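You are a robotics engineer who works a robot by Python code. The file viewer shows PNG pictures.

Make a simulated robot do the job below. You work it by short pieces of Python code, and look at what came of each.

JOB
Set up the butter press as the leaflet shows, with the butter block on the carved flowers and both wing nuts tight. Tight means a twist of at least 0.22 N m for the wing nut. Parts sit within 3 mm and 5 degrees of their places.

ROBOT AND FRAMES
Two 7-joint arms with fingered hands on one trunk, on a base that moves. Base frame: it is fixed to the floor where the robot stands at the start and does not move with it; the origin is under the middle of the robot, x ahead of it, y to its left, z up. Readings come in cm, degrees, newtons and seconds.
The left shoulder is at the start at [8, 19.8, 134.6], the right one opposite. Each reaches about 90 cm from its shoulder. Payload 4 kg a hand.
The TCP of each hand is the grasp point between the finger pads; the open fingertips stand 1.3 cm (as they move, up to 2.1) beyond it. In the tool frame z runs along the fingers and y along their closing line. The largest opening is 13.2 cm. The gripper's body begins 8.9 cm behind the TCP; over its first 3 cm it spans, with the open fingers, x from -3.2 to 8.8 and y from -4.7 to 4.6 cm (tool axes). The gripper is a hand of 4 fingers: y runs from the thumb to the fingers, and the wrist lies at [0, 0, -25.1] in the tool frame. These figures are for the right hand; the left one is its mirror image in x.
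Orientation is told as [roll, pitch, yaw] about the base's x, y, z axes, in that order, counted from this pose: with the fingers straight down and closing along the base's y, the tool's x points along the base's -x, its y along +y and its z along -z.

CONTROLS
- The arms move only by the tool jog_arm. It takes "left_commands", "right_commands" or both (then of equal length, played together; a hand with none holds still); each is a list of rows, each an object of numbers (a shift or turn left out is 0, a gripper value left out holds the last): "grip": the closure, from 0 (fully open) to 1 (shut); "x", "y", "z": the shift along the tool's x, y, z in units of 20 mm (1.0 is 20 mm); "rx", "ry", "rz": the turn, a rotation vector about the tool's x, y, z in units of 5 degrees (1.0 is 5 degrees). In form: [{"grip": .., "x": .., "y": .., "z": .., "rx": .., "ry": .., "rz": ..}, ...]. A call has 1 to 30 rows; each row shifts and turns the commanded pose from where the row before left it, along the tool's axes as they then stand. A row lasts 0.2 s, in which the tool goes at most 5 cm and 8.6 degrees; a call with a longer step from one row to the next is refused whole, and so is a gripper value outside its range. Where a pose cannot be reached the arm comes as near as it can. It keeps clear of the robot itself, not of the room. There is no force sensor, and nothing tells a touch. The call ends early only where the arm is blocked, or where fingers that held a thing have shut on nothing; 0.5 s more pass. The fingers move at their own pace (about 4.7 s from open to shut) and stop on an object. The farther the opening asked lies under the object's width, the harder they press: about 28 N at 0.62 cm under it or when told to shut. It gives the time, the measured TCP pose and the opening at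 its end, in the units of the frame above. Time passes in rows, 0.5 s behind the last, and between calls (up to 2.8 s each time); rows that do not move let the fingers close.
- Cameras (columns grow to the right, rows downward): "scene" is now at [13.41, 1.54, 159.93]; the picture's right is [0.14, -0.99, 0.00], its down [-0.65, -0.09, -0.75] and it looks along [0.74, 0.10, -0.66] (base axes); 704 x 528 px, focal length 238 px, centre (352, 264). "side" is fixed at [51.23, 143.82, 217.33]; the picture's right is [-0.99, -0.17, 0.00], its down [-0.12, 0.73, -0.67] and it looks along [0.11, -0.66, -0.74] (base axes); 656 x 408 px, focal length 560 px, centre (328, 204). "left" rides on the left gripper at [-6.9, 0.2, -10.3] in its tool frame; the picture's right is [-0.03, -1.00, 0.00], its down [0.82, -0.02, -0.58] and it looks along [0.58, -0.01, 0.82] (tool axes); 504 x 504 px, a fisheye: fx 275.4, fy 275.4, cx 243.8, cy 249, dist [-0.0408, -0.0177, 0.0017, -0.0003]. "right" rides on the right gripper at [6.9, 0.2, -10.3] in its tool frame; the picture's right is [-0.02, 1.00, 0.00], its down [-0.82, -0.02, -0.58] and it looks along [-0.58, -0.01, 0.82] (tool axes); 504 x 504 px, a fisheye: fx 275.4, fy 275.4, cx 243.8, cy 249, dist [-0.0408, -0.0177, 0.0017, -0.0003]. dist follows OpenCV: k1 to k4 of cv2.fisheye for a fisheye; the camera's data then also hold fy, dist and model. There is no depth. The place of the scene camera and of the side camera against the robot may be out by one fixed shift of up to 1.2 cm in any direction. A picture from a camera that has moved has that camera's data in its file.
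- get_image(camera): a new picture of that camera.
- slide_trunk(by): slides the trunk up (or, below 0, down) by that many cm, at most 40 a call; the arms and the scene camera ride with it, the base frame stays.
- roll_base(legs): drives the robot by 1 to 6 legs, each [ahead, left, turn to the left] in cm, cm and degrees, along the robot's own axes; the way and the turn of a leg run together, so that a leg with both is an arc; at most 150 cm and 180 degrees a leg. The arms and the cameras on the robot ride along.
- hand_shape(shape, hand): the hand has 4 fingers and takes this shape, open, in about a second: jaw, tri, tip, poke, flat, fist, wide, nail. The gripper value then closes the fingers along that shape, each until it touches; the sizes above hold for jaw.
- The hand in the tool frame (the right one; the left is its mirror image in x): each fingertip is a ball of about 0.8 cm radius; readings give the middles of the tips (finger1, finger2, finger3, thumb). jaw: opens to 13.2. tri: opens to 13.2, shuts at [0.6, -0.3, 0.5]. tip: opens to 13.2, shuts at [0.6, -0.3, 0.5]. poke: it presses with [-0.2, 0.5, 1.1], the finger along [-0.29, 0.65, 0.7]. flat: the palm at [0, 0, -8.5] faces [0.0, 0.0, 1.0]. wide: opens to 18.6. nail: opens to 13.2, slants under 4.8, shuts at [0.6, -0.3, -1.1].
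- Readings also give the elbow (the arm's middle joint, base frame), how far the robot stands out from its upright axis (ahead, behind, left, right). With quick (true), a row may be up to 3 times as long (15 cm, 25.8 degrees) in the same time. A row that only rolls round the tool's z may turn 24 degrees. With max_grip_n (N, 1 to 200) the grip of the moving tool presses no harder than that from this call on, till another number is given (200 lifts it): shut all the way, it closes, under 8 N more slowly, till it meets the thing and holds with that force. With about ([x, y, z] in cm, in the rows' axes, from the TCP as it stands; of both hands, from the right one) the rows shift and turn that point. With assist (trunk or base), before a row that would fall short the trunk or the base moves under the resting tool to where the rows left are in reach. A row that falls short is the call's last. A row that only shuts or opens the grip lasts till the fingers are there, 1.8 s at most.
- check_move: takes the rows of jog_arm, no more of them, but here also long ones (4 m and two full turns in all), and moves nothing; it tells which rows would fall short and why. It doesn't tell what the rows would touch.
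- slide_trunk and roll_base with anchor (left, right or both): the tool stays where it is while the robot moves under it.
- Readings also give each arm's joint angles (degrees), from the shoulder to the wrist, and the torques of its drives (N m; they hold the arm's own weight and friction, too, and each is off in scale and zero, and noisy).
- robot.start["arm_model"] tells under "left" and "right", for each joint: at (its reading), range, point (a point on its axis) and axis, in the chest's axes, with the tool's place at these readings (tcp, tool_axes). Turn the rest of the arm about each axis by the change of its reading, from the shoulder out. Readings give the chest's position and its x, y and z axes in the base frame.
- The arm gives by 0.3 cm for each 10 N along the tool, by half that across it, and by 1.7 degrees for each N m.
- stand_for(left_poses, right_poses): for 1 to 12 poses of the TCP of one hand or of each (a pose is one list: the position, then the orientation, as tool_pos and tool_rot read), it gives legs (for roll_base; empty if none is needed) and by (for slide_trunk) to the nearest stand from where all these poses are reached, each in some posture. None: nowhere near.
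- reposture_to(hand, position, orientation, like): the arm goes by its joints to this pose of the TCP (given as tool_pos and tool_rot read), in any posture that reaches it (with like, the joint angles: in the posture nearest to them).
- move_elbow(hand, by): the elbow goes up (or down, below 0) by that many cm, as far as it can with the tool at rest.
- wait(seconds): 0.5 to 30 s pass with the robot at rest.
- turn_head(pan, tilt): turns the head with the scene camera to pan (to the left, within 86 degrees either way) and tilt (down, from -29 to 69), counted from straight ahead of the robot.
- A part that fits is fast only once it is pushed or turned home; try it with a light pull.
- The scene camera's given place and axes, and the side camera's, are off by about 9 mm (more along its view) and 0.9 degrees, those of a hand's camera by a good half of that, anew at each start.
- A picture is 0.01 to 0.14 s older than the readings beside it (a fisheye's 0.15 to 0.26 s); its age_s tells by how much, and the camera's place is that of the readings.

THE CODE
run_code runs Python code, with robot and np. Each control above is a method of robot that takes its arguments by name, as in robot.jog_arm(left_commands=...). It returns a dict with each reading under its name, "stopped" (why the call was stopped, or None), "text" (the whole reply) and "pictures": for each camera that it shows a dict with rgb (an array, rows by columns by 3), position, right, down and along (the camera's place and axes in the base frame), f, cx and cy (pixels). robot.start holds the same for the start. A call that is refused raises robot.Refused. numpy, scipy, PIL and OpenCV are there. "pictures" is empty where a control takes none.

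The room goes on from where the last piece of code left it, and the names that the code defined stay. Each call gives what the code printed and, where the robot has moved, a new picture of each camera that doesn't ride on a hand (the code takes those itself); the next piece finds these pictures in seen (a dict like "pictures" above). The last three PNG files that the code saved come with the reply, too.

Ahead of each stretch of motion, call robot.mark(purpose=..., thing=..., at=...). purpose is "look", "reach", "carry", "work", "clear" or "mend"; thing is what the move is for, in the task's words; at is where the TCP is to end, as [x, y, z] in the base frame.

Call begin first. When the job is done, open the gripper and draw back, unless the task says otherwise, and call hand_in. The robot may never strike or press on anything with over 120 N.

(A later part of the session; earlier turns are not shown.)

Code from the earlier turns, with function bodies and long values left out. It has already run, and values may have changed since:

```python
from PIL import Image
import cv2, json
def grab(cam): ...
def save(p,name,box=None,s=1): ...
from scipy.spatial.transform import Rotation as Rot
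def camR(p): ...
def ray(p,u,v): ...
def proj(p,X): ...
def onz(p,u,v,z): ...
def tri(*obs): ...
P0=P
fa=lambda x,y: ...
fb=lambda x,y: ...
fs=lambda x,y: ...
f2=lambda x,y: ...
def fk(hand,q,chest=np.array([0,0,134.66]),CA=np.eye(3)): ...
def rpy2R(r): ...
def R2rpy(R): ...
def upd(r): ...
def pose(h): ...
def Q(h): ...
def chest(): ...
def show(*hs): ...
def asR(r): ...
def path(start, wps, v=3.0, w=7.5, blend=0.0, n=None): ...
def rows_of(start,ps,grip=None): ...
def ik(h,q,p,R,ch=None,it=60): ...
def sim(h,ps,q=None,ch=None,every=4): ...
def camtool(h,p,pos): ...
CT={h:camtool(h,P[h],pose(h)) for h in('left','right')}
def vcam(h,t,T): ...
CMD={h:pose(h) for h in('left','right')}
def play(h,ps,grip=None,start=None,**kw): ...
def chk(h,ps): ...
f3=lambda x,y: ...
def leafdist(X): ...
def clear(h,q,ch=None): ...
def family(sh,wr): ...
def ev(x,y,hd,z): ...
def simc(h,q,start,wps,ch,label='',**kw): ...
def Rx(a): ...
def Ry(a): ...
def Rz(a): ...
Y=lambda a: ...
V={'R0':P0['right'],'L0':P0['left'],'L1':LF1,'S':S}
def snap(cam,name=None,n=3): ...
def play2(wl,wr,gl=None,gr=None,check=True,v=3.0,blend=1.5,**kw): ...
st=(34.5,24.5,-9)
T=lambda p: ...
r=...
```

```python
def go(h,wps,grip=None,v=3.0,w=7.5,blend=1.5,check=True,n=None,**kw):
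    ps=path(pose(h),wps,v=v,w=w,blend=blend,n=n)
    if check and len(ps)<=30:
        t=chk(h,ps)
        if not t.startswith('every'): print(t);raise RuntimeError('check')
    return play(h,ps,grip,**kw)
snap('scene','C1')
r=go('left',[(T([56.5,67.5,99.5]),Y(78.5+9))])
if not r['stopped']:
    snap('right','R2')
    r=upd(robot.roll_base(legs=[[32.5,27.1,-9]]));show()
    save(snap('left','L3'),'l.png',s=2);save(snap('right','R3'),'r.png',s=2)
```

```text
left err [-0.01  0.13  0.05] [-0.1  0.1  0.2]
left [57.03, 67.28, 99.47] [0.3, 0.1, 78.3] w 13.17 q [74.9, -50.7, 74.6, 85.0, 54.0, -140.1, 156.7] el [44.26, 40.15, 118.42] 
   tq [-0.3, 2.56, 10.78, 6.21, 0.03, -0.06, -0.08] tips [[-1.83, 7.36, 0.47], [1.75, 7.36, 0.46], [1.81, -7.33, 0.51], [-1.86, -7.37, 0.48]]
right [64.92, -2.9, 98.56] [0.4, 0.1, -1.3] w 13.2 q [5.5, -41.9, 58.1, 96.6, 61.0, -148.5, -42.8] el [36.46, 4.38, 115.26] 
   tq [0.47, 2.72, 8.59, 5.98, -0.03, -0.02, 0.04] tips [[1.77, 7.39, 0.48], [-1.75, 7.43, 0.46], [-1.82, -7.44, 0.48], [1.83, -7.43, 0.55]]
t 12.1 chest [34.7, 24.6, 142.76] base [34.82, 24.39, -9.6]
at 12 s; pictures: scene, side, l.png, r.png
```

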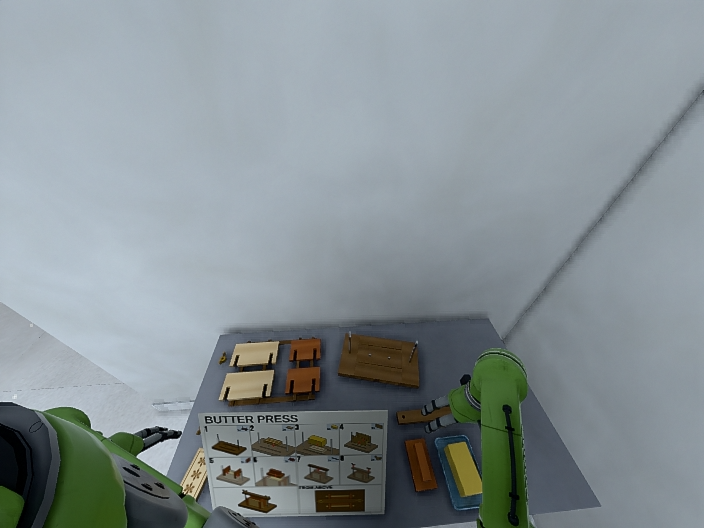

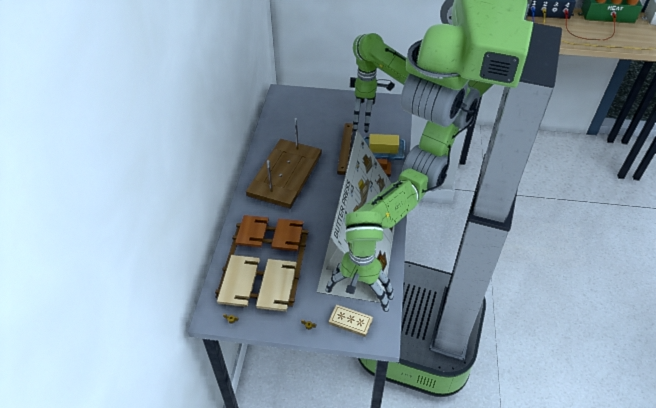

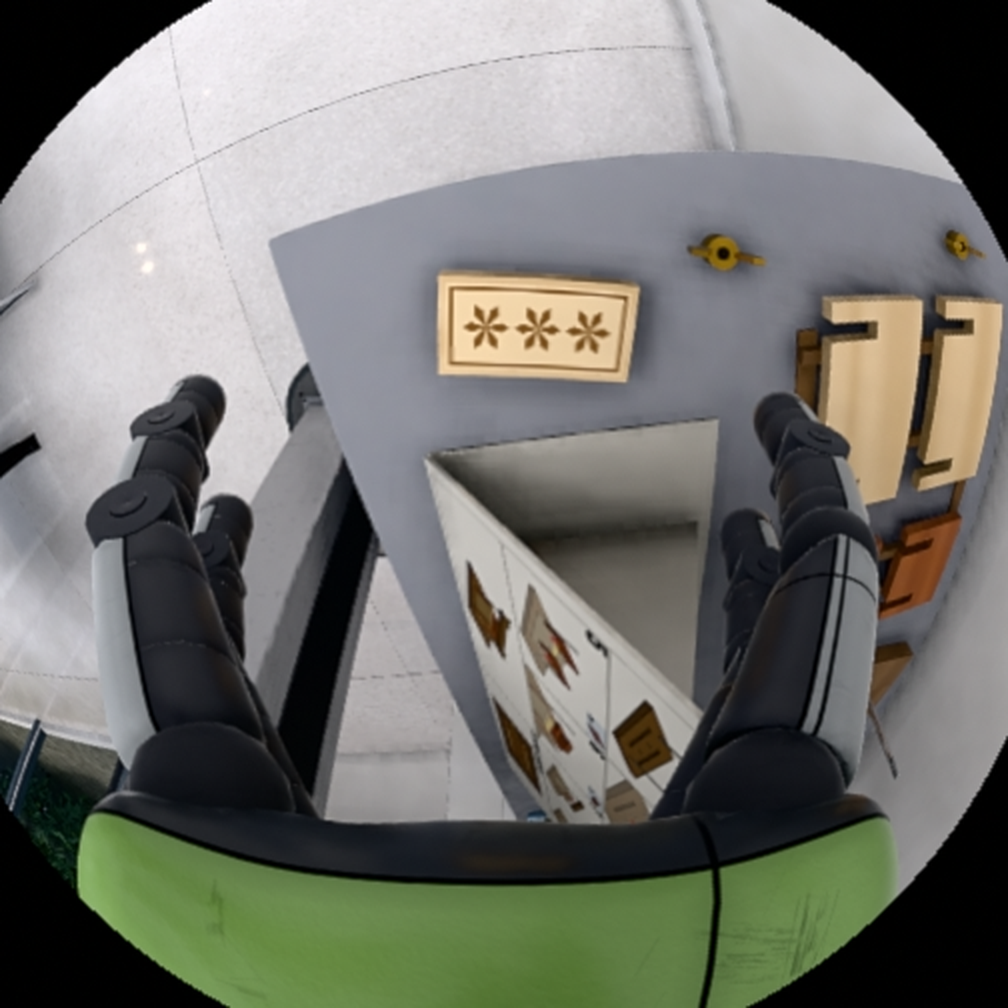

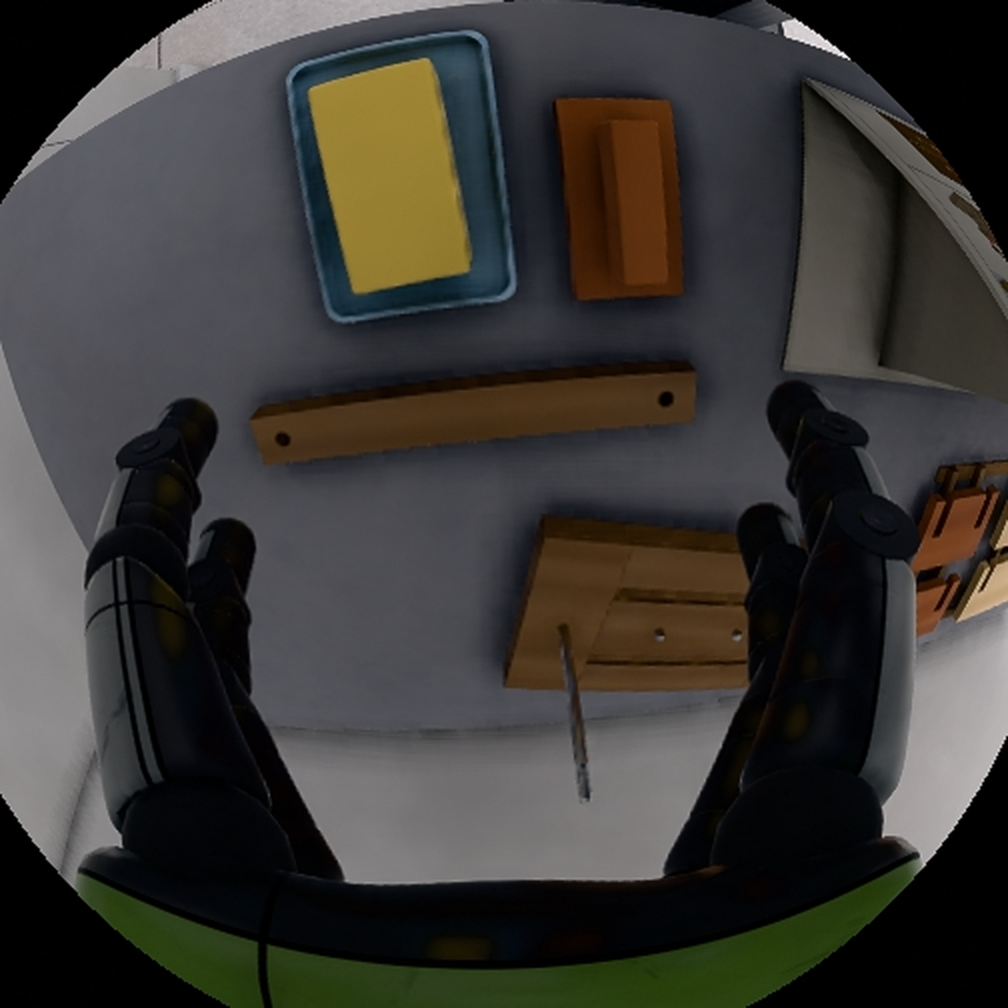

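```python
snap('scene','C2');snap('side','S2')
V['R0'].update(cam='right',tcp=(np.array(robot.start['right_tool_pos']),rpy2R(robot.start['right_tool_rot'])),tips=np.array(robot.start['right_fingertips']))
V['L0'].update(cam='left',tcp=(np.array(robot.start['left_tool_pos']),rpy2R(robot.start['left_tool_rot'])),tips=np.array(robot.start['left_fingertips']))
V['L1'].update(cam='left',tcp=(np.array([42.84,36.41,97.12]),rpy2R([.3,-75,-.5])),tips=V['L0']['tips'])
V['S']['cam']='side';V['C0']=dict(P0['scene'],cam='scene')
for k,p in V.items():
    if 'tcp' in p:
        a,b=camtool(0,p,p['tcp']);print(k,a.round(3),np.degrees(Rot.from_matrix(CT[p['cam']][1].T@b).as_rotvec()))
for h in('left','right'):
    l=[camtool(0,p,p['tcp']) for p in V.values() if p['cam']==h]
    CT[h]=(np.mean([a[0] for a in l],0),Rot.from_matrix([a[1] for a in l]).mean().as_matrix())
from PIL import ImageDraw
CAL={c:np.zeros(6) for c in('left','right','scene','side')}  # shift (cm) and turn (deg) in camera axes
def cc(p,cal=None):
    p=V[p] if isinstance(p,str) else p
    c=CAL[p['cam']] if cal is None else cal;M=camR(p);q=dict(p);q['position']=p['position']+M@c[:3]
    q['right'],q['down'],q['along']=(M@Rot.from_rotvec(np.radians(c[3:])).as_matrix()).T;return q
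def tcpof(p):
    p=V[p] if isinstance(p,str) else p
    R=Rot.from_matrix(camR(p)@CT[p['cam']][1].T).as_matrix();return p['tcp'][0],R
def sil(p,X,r,n=48):
    d=X-p['position'];D=np.linalg.norm(d);d/=D;a=np.cross(d,p['down']);a/=np.linalg.norm(a);b=np.cross(d,a);t=np.linspace(0,2*np.pi,n+1)
    return X-d*r*r/D+r*np.sqrt(1-(r/D)**2)*(np.cos(t)[:,None]*a+np.sin(t)[:,None]*b)
def draw(p,name,lines=(),pts=(),box=None,s=2,gam=1.0,px=(),grid=0):
    box=box or (0,0,p['rgb'].shape[1],p['rgb'].shape[0])
    a=(255*(p['rgb']/255.)**gam).astype(np.uint8)
    im=Image.fromarray(a).crop(box);im=im.resize((int(im.width*s),int(im.height*s)),Image.BICUBIC);d=ImageDraw.Draw(im)
    f=lambda uv:(np.array(uv)+.5-box[:2])*s
    for l in lines:
        l=np.array(l,float)
        if len(l)<12: l=np.concatenate([np.linspace(l[i],l[i+1],12) for i in range(len(l)-1)])
        d.line([tuple(x) for x in f(proj(p,l))],fill=(0,255,255),width=1)
    for X in pts:
        u,v=f(proj(p,X))[0];d.line([u-4,v,u+4,v],fill=(255,0,0));d.line([u,v-4,u,v+4],fill=(255,0,0))
    for uv in px:
        u,v=f(uv);d.ellipse([u-1,v-1,u+1,v+1],fill=(255,0,255))
    if grid:
        for u in range((box[0]//grid+1)*grid,box[2],grid):
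            x=f([u,0])[0];d.line([x,0,x,8],fill=(255,255,0));d.text((x+2,8),str(u),fill=(255,255,0))
        for v in range((box[1]//grid+1)*grid,box[3],grid):
            y=f([0,v])[1];d.line([0,y,8,y],fill=(255,255,0));d.text((10,y-5),str(v),fill=(255,255,0))
    if name: im.save(name)
    return im
def tipsW(k):
    t,R=tcpof(k);return V[k]['tips']@R.T+t
for k,n in(('L0','a.png'),('R2','b.png')):
    p=cc(k);draw(p,n,[sil(p,X,.8) for X in tipsW(k)],box=(50,170,450,310),s=4,gam=.7)
```

```text
R0 [  7.05   0.1  -10.48] [-0. -0. -0.]
L0 [ -6.92   0.11 -10.45] [-0. -0.  0.]
L1 [ -7.02   0.15 -10.3 ] [-0.02  0.16 -0.04]
R1 [  6.91   0.07 -10.36] [ 0.09  0.01 -0.12]
L2 [ -7.05   0.14 -10.31] [ 0.01  0.14 -0.05]
R2 [  6.87   0.13 -10.23] [0.02 0.07 0.09]
L3 [ -7.09   0.34 -10.45] [ 0.1   0.46 -0.11]
R3 [  6.93   0.17 -10.34] [-0.   -0.   -0.09]
at 12 s; pictures: a.png, b.png
```

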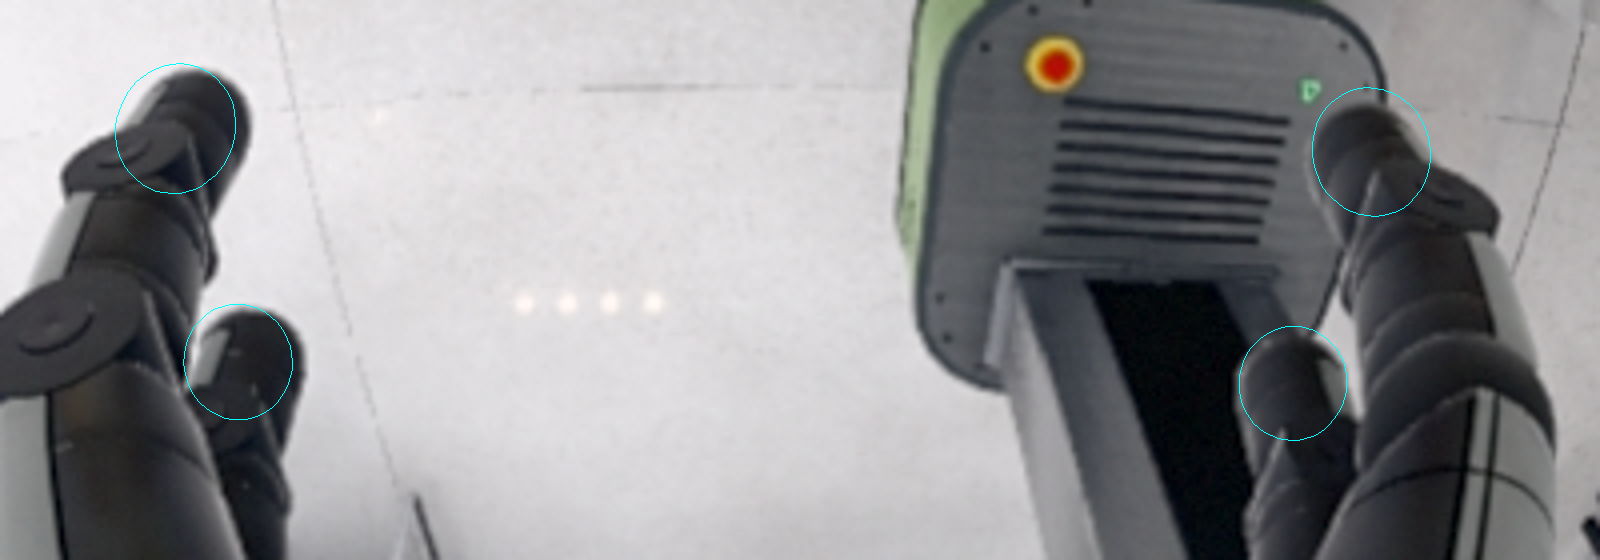

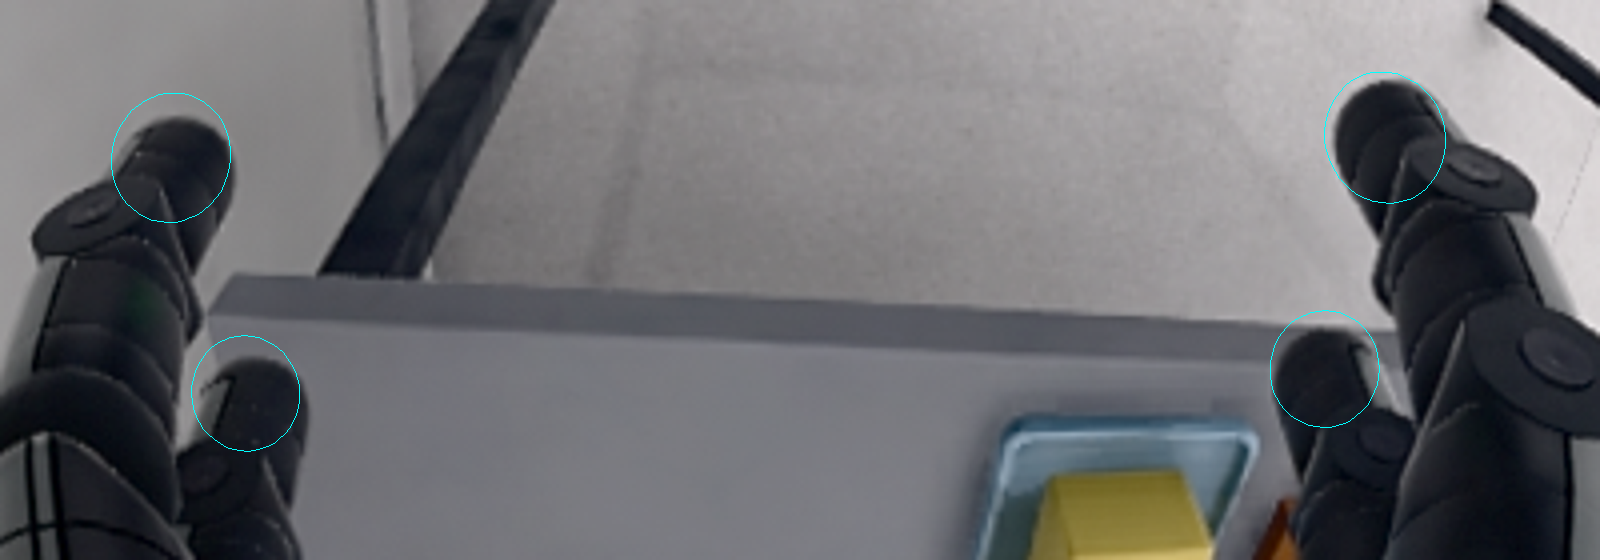

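```python
for k in ['R0','R1','R2','R3','L0','L1','L2','L3']:
    p=V[k];h=p['cam'];R=Rot.from_matrix(camR(p)@CT[h][1].T).as_matrix();t=p['position']-R@CT[h][0]
    print(k,t,R2rpy(R),'|',p['tcp'][0],R2rpy(p['tcp'][1]))
for k in['C0','C1','C2']:print(k,V[k]['position'],camR(V[k]).T.ravel().round(4).tolist())
print(CT)
for i in range(3):
    p=grab('left');print(p['position'],p['along'].tolist())
print(robot.get_image(camera='left')['text'])
```

```text
R0 [ 38.73  -2.8  101.42] [-0.   -0.03 -0.04] | [ 38.84  -2.78 101.29] [0. 0. 0.]
R1 [ 38.75  -2.88 109.56] [-0.05  0.06  0.07] | [ 38.73  -2.83 109.56] [0. 0. 0.]
R2 [ 34.45 -21.96  98.55] [ 0.41 -0.01  8.03] | [ 34.38 -22.    98.67] [0.3 0.  8.1]
R3 [64.93 -2.86 98.55] [ 0.35  0.07 -1.26] | [64.92 -2.9  98.56] [ 0.4  0.1 -1.3]
L0 [ 41.33  37.05 101.34] [ 0.13 -0.07 -0.05] | [ 41.44  37.09 101.27] [ 0.  -0.1  0.1]
L1 [42.91 36.38 97.1 ] [  0.42 -74.96  -0.6 ] | [42.84 36.41 97.12] [  0.3 -75.   -0.5]
L2 [ 42.9   36.44 105.33] [  0.46 -74.99  -0.62] | [ 42.83  36.47 105.32] [  0.3 -75.   -0.5]
L3 [56.95 67.38 99.54] [ 0.11  0.02 78.51] | [57.03 67.28 99.47] [ 0.3  0.1 78.3]
C0 [ 13.41   1.54 159.93] [0.139, -0.9903, 0.0005, -0.6531, -0.092, -0.7516, 0.7444, 0.1042, -0.6596]
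C1 [ 13.24   1.4  168.11] [0.139, -0.9903, -0.0003, -0.6524, -0.0913, -0.7524, 0.7451, 0.1048, -0.6587]
C2 [ 48.01  23.8  168.1 ] [-0.0237, -0.9997, 0.0009, -0.6594, 0.0149, -0.7516, 0.7514, -0.0184, -0.6596]
{'left': (array([ -7.02,   0.19, -10.38]), array([[-0.03,  0.82,  0.58],
       [-1.  , -0.02, -0.02],
       [-0.  , -0.58,  0.82]])), 'right': (array([  6.94,   0.12, -10.35]), array([[-0.02, -0.82, -0.58],
       [ 1.  , -0.02, -0.01],
       [-0.  , -0.58,  0.82]]))}
[ 58.19  74.3  109.91] [-0.1009, -0.57, -0.8154]
[ 58.19  74.3  109.91] [-0.1009, -0.57, -0.8154]
[ 58.19  74.3  109.91] [-0.1009, -0.57, -0.8154]
taken
at 12 s; pictures: none, as the robot has not moved
```

```python
from scipy.ndimage import map_coordinates,gaussian_filter
PAR={};PRI={};OBS={}
def setp(pre,sig=None,**kw):
    for k,v in kw.items():
        if isinstance(v,tuple): PAR[pre+'.'+k]=float(v[0]);PRI[pre+'.'+k]=(float(v[0]),v[1])
        else: PAR[pre+'.'+k]=float(v);PRI[pre+'.'+k]=(float(v),sig or 5.)
for c,s1,s2 in(('left',.35,.35),('right',.35,.35),('scene',.9,.6),('side',1.,.6)):
    setp(c,**{str(i):(0,s1 if i<3 else s2) for i in range(6)})
def calof(c,par): return np.array([par[c+'.%d'%i] for i in range(6)])
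def camrays(p,uv):
    return np.array([camR(p).T@ray(p,*a) for a in np.atleast_2d(uv)])
def addpt(k,name,fn,uv,sig=.6):
    OBS[(k,name)]=dict(kind='pt',k=k,fn=fn,uv=np.array([uv],float),d=camrays(V[k],uv),w=1/sig)
def free3(name,*obs,sig=.6):
    X,_=tri(*[(cc(k),*uv) for k,uv in obs]);setp(name,x=X[0],y=X[1],z=X[2])
    for k,uv in obs: addpt(k,name,lambda P,n=name:np.array([P[n+'.x'],P[n+'.y'],P[n+'.z']]),uv,sig)
def res1(o,P):
    p=V[o['k']];c=calof(p['cam'],P);M=camR(p);C=p['position']+M@c[:3]
    d=o['d']@(M@cv2.Rodrigues(np.radians(c[3:]))[0]).T;g=o['fn'](P)
    if o['kind']=='pt':
        u=g-C;u=u/np.linalg.norm(u);return (u-d[0]/np.linalg.norm(d[0]))*p['f']
    if o['kind']=='seg':
        n=np.cross(g[0]-C,g[1]-C);return d@n/np.linalg.norm(n)*p['f']
    if o['kind']=='sph':
        u=g[0]-C;D=np.linalg.norm(u);return (np.arcsin(np.linalg.norm(np.cross(d,u/D),axis=1))-np.arcsin(g[1]/D))*p['f']
    if o['kind']=='cyl':
        a=(g[1]-g[0])/np.linalg.norm(g[1]-g[0]);n=np.cross(d,a);s=np.linalg.norm(n,axis=1);n/=s[:,None];D=np.linalg.norm(np.cross(g[0]-C,a))
        return (np.abs(n@(g[0]-C))-g[2])/D*s*p['f']
    if o['kind']=='cir':
        X0,n,r=g;t=((X0-C)@n)/(d@n);X=C+d*t[:,None];return (np.linalg.norm(X-X0,axis=1)-r)/t*p['f']
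class Spy(dict):
    def __init__(s,d): super().__init__(d);s.used=set()
    def __getitem__(s,k): s.used.add(k);return dict.__getitem__(s,k)
def solve(only=None,iters=8,verbose=True,thr=.5):
    names=[n for n in PAR if only is None or any(n==a or n.startswith(a+'.') for a in only)];ix={n:i for i,n in enumerate(names)}
    for o in OBS.values():
        if 'use' not in o: s=Spy(PAR);res1(o,s);o['use']=s.used
    ob={k:o for k,o in OBS.items() if any(n in ix for n in o['use'])}
    for it in range(iters):
        H=np.diag([1/PRI[n][1]**2 for n in names]);g=np.array([(PAR[n]-PRI[n][0])/PRI[n][1]**2 for n in names])
        for o in ob.values():
            r=res1(o,PAR);us=[n for n in o['use'] if n in ix];J=np.zeros((len(r),len(us)))
            for j,n in enumerate(us):
                v=PAR[n];PAR[n]=v+1e-4;J[:,j]=(res1(o,PAR)-r)/1e-4;PAR[n]=v
            sc=(max(.6,4/(1+it)**1.3) if o['kind']!='pt' else max(2/o['w'],8/(1+it)))
            W=o['w']**2/(1+(r/sc)**2);ii=[ix[n] for n in us]
            H[np.ix_(ii,ii)]+=J.T@(J*W[:,None]);g[ii]+=J.T@(W*r)
        dx=-np.linalg.solve(H,g)
        for n in names: PAR[n]+=dx[ix[n]]
    sd=np.sqrt(np.diag(np.linalg.inv(H)));SD.update(dict(zip(names,sd)))
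    for c in CAL: CAL[c]=calof(c,PAR)
    if verbose:
        rr={k:(np.linalg.norm(res1(o,PAR))*o['w']*.3 if o['kind']=='pt' else np.median(np.abs(res1(o,PAR)))) for k,o in ob.items()}
        print('n',len(rr),'med res %.2f'%np.median(list(rr.values())),'bad:',[(k,round(float(v),1)) for k,v in rr.items() if v>thr])
SD={}
def pp(*pre):
    for a in pre: print(a,' '.join('%s=%.2f(%.2f)'%(n[len(a)+1:],PAR[n],SD.get(n,9)) for n in PAR if n.startswith(a+'.')))
def findedge(p,X,rng=3,minc=6,pol=0,chan=None,mask=None):
    uv=proj(p,X);tg=np.gradient(uv,axis=0);tg/=np.linalg.norm(tg,axis=1)[:,None]+1e-9;n=np.c_[-tg[:,1],tg[:,0]]
    img=p['rgb'].astype(float);s=np.arange(-rng-1,rng+1.01,.25);out=[]
    for a,b,t in zip(uv,n,tg):
        if not(3<a[0]<img.shape[1]-4 and 3<a[1]<img.shape[0]-4):continue
        if p.get('model') and np.hypot(a[0]-p['cx'],a[1]-p['cy'])>272:continue
        if mask is not None and mask[int(round(a[1])),int(round(a[0]))]:continue
        pr=0
        for o in(-.7,0,.7):
            q=(a+o*t+s[:,None]*b).astype(np.float32);pr=pr+cv2.remap(img,q[None,:,0],q[None,:,1],cv2.INTER_CUBIC)[0]/3
        g=pr[6:]-pr[:-6];ss=s[3:-3]
        m=np.linalg.norm(g,axis=1) if chan is None else (np.abs(g@np.array(chan)) if pol==0 else pol*(g@np.array(chan)))
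        i=m.argmax()
        if i<=1 or i>=len(m)-2 or m[i]<minc: continue
        lo,hi=max(0,i-3),min(len(m),i+4);wv=np.clip(m[lo:hi]-.7*m[i],0,None);out.append(a+b*(ss[lo:hi]@wv/wv.sum()))
    return np.array(out)
def fmask(k):
    p=V[k]
    if p['cam'] not in('left','right'): return None
    if 'mask' not in p:
        a=cv2.GaussianBlur(p['rgb'],(0,0),1).astype(int);m=((a.max(2)<52)&(a[...,0]-a[...,2]<10)).astype(np.uint8)
        m=cv2.morphologyEx(m,cv2.MORPH_OPEN,np.ones((9,9),np.uint8));m[408:]=1 if p['cam']=='left' else m[408:];m[436:]=1
        p['mask']=cv2.dilate(m,np.ones((15,15),np.uint8))
    return p['mask']
def addobs(k,name,kind,fn,uv,sig=.25):
    if len(uv)<3: OBS.pop((k,name),None);return
    OBS[(k,name)]=dict(kind=kind,k=k,fn=fn,uv=np.array(uv,float),d=camrays(V[k],uv),w=1/(sig*np.sqrt(max(len(uv)/3,1.5))))
def addseg(k,name,fn,rng=3,f=(.06,.94),sig=.25,usemask=True,**kw):
    p=cc(k);A,B=fn(PAR);n=int(np.clip(np.linalg.norm(np.diff(proj(p,[A,B]),axis=0))*(f[1]-f[0])/2,4,40))
    addobs(k,name,'seg',fn,findedge(p,A+np.linspace(*f,n)[:,None]*(B-A),rng,mask=fmask(k) if usemask else None,**kw),sig)
# box: fn(P)->(origin,R,lo,hi)
def boxedges(g,C=None,mode='sil'):
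    o,R,lo,hi=g;E=[];B=[lo,hi];c=None if C is None else R.T@(C-o)
    for ax in range(3):
        a,b=[i for i in range(3) if i!=ax]
        for sa in(0,1):
            for sb in(0,1):
                if c is not None:
                    va=(c[a]-B[sa][a])*(2*sa-1)>0;vb=(c[b]-B[sb][b])*(2*sb-1)>0
                    if not(va or vb) or (mode=='sil' and va and vb) or (mode=='in' and not(va and vb)):continue
                E.append((ax,sa,sb))
    return E
def bedge(g,e):
    o,R,lo,hi=g;ax,sa,sb=e;a,b=[i for i in range(3) if i!=ax];B=[lo,hi];X=np.zeros((2,3));X[:,a]=B[sa][a];X[:,b]=B[sb][b];X[0,ax]=lo[ax];X[1,ax]=hi[ax]
    return X@R.T+o
def addbox(k,name,fn,mode='sil',skip=(),edges=None,**kw):
    for e in edges or boxedges(fn(PAR),cc(k)['position'],mode):
        if e in skip: OBS.pop((k,name+str(e)),None);continue
        addseg(k,name+str(e),lambda P,e=e:bedge(fn(P),e),**kw)
def wire(k,fn,mode='all'):
    g=fn(PAR);return [bedge(g,e) for e in boxedges(g,cc(k)['position'] if k else None,mode)]
def mkbox(n,z0=lambda P:P['tab.z']):
    return lambda P:(np.array([P[n+'.x'],P[n+'.y'],z0(P)]),rz_(P[n+'.a']),np.array([-P[n+'.L']/2,-P[n+'.W']/2,0]),np.array([P[n+'.L']/2,P[n+'.W']/2,P[n+'.H']]))
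def rz_(a):
    c,s=np.cos(np.radians(a)),np.sin(np.radians(a));return np.array([[c,-s,0],[s,c,0],[0,0,1]])
def ov(k,name,fns=(),lines=(),pts=(),dots=True,**kw):
    L=list(lines)
    for f in fns:L+=wire(k,f)
    return draw(cc(k),name,L,pts,px=[a for o in OBS.values() if o['k']==k for a in o['uv']] if dots else (),**kw)
draw(V['R1'],'a.png',box=(30,190,430,440),s=3.5,gam=.8,grid=20);draw(V['R2'],'b.png',box=(80,220,480,470),s=3.5,gam=.8,grid=20);draw(V['C2'],'c.png',box=(160,300,620,528),s=3.4,gam=.8,grid=20)
```

```text
at 12 s; pictures: a.png, b.png, c.png
```

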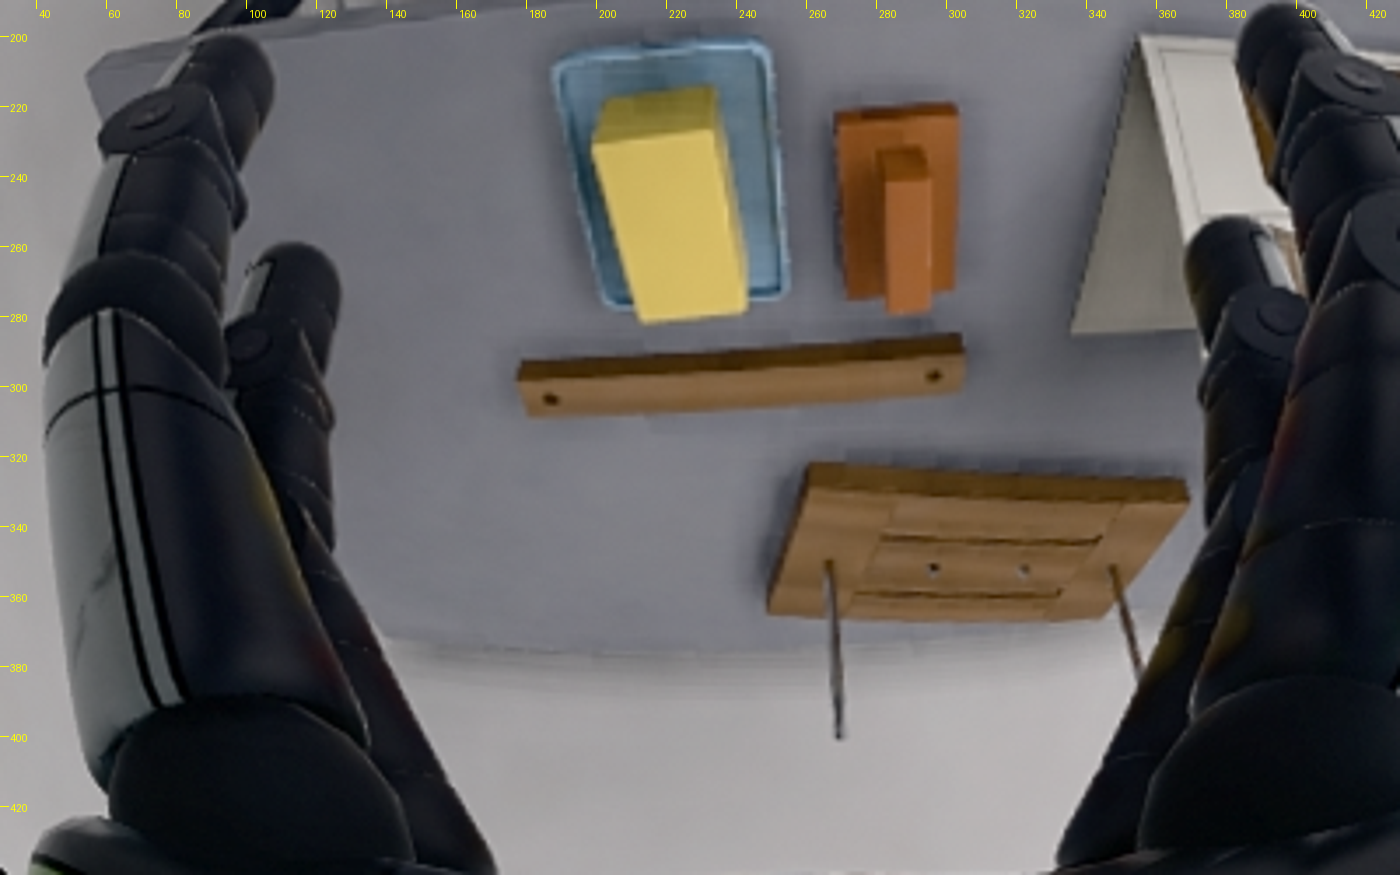

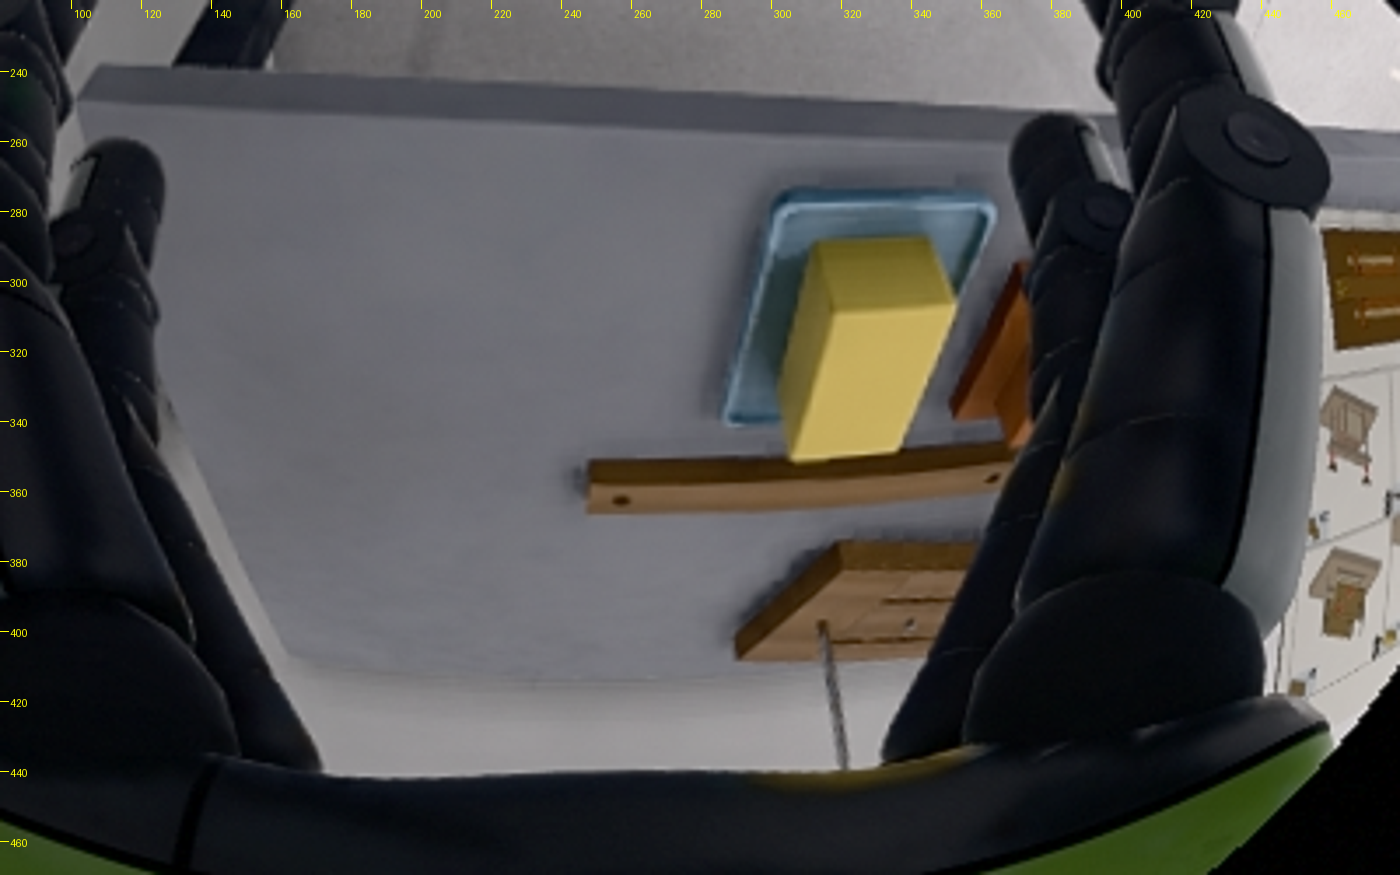

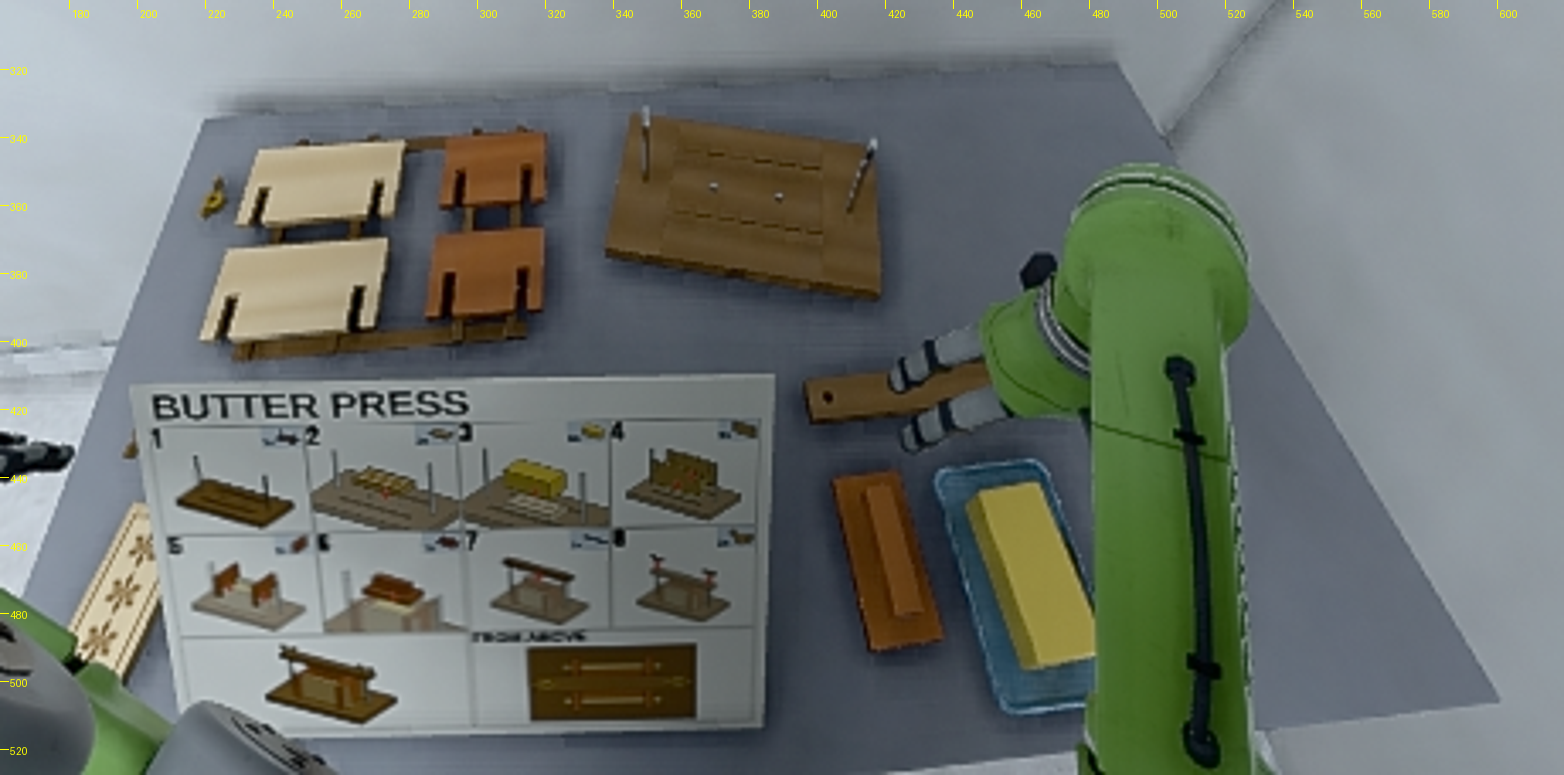

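```python
def F(x0,y0,s): return lambda x,y:(x0+x/s-.5,y0+y/s-.5)
r1=F(30,190,3.5);r2=F(80,220,3.5);c2=F(160,300,3.4)
free3('p_hR',('R0',f2(363,671)),('R1',r1(551,399)),('R2',r2(621,500)),('R3',f2(283,439)),('S',fb(771,275)),('L1',f3(1414,592)))
free3('p_hL',('R0',f2(606,658)),('R1',r1(934,376)),('R2',r2(992,478)),('R3',f2(666,399)),('S',fb(735,524)),('C0',fs(836,405)),('C2',c2(828,397)))
free3('p_rR',('R0',f2(545,868)),('R1',r1(839,738)),('R3',f2(586,799)),('S',fb(456,233)),('C0',fs(928,130)),('C2',c2(874,141)),sig=.8)
free3('p_rL',('S',fb(289,485)),('C0',fs(679,78)),('C2',c2(646,109)),('L3',f2(896,776)),sig=.8)
free3('p_rRb',('R0',f2(539,760)),('R1',r1(829,564)),('R2',r2(823,624)),('R3',f2(563,628)),('S',fb(464,410)),('C2',c2(850,208)),sig=.8)
free3('p_rLb',('R1',r1(1113,568)),('S',fb(308,662)),('C2',c2(645,177)),sig=.8)
free3('p_gR',('R0',f2(601,761)),('R1',r1(934,570)),('R2',r2(909,625)),('R3',f2(660,636)),('S',fb(411,490)),('C2',c2(779,196)),sig=.8)
free3('p_gL',('R0',f2(657,759)),('R1',r1(1023,571)),('R3',f2(737,636)),('S',fb(363,572)),('C2',c2(713,187)),sig=.8)
free3('p_b1',('R0',f2(418,637)),('R1',r1(642,324)),('R2',r2(790,462)),('R3',f2(354,294)),('S',fb(899,323)),('L1',f3(1441,637)),('C2',c2(1036,482)),sig=.8)
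free3('p_b2',('R0',f2(383,530)),('R1',r1(592,144)),('R2',r2(834,311)),('R3',f2(308,89)),('S',fb(1074,331)),sig=.8)
free3('p_lb',('R0',f2(693,629)),('R1',r1(1071,332)),('R3',f2(783,372)),('C0',fs(729,418)))
free3('p_lbl',('L3',f2(718,419)),('S',fa(820,550)))
free3('p_lTL',('S',fa(903,222)),('L1',f3(237,140)),('C2',c2(130,386)),sig=1)
free3('p_lTR',('S',fb(824,300)),('C0',fs(699,217)),('L1',f3(1275,182)),('C2',c2(775,374)),sig=1)
setp('tab',z=81.3,x0=46,y1=73,y0=-38,x1=102,a=(0,3))
tabbox=lambda P:(np.zeros(3),rz_(P['tab.a']),np.array([P['tab.x0'],P['tab.y0'],P['tab.z']-P['tab.t']]),np.array([P['tab.x1'],P['tab.y1'],P['tab.z']]));setp('tab',t=3)
def corner(fn,i,j,k):
    def f(P):
        o,R,lo,hi=fn(P);B=[lo,hi];return o+R@np.array([B[i][0],B[j][1],B[k][2]])
    return f
for (i,j),ob in {(0,0):[('S',fb(1157,93)),('R0',f2(66,466)),('R1',r1(86,76)),('R2',r2(78,99)),('C2',c2(1500,701))],(0,1):[('S',fa(1310,945)),('L0',f2(37,285)),('L3',f2(270,243))],(1,1):[('S',fa(52,795)),('C2',c2(204,120))],(1,0):[('S',fb(305,27)),('C2',c2(1115,62))]}.items():
    for k,uv in ob:addpt(k,'tabc%d%d'%(i,j),corner(tabbox,i,j,1),uv,.8)
setp('plate',x=58,y=65,a=-11.5,L=10.6,W=5.5,H=(1.2,.4));plate=mkbox('plate')
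for (i,j),ob in {(1,0):[('S',fa(941,630)),('L3',f2(626,383))],(0,0):[('S',fa(1158,700)),('L3',f2(438,375))],(0,1):[('S',fa(1114,803)),('L3',f2(438,276)),('L1',f3(95,745)),('L0',f2(48,170))],(1,1):[('S',fa(893,724)),('L3',f2(641,289)),('C2',c2(134,504))]}.items():
    for k,uv in ob:addpt(k,'plc%d%d'%(i,j),corner(plate,i,j,1),uv,.8)
solve(iters=10);pp('left','right','scene','side','tab','plate',*sorted({n.split('.')[0] for n in PAR if n.startswith('p_')}))
for k,n in(('L0','a.png'),('R2','b.png')):
    p=cc(k);draw(p,n,[sil(p,X,.8) for X in tipsW(k)],box=(50,170,450,310),s=4,gam=.7)
```

```text
n 91 med res 0.14 bad: []
left 0=-0.09(0.17) 1=0.14(0.16) 2=-0.31(0.13) 3=-0.14(0.24) 4=-0.25(0.17) 5=-0.38(0.14)
right 0=-0.24(0.20) 1=-0.37(0.16) 2=0.04(0.19) 3=-0.20(0.12) 4=0.23(0.13) 5=0.21(0.12)
scene 0=0.10(0.43) 1=1.50(0.44) 2=0.81(0.28) 3=-0.68(0.28) 4=0.56(0.23) 5=0.27(0.17)
side 0=-0.07(0.62) 1=0.30(0.56) 2=-0.22(0.52) 3=-0.04(0.18) 4=-0.25(0.20) 5=-0.23(0.17)
tab z=79.90(0.17) x0=47.88(0.13) y1=71.13(0.15) y0=-42.42(0.28) x1=105.31(0.27) a=2.36(0.11) t=3.00(5.00)
plate x=58.93(0.12) y=64.90(0.10) a=-11.89(0.43) L=10.77(0.10) W=5.72(0.10) H=1.68(0.16)
p_b1 x=63.11(0.16) y=-8.84(0.20) z=84.89(0.19)
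p_b2 x=52.92(0.16) y=-10.03(0.20) z=84.69(0.19)
p_gL x=90.24(0.26) y=15.61(0.21) z=83.20(0.24)
p_gR x=88.97(0.26) y=8.70(0.21) z=83.29(0.23)
p_hL x=70.50(0.17) y=6.73(0.19) z=81.84(0.20)
p_hR x=71.78(0.17) y=-15.25(0.20) z=81.88(0.19)
p_lTL x=66.01(0.23) y=57.08(0.20) z=106.45(0.16)
p_lTR x=65.18(0.23) y=14.94(0.22) z=106.37(0.18)
p_lb x=69.37(0.21) y=15.27(0.22) z=80.05(0.27)
p_lbl x=70.02(0.31) y=57.07(0.49) z=80.17(0.83)
p_rL x=91.80(0.25) y=22.80(0.25) z=96.35(0.24)
p_rLb x=91.59(0.28) y=22.93(0.24) z=83.12(0.31)
p_rR x=87.42(0.28) y=1.33(0.20) z=96.55(0.20)
p_rRb x=87.41(0.26) y=1.32(0.20) z=83.18(0.24)
at 12 s; pictures: a.png, b.png
```

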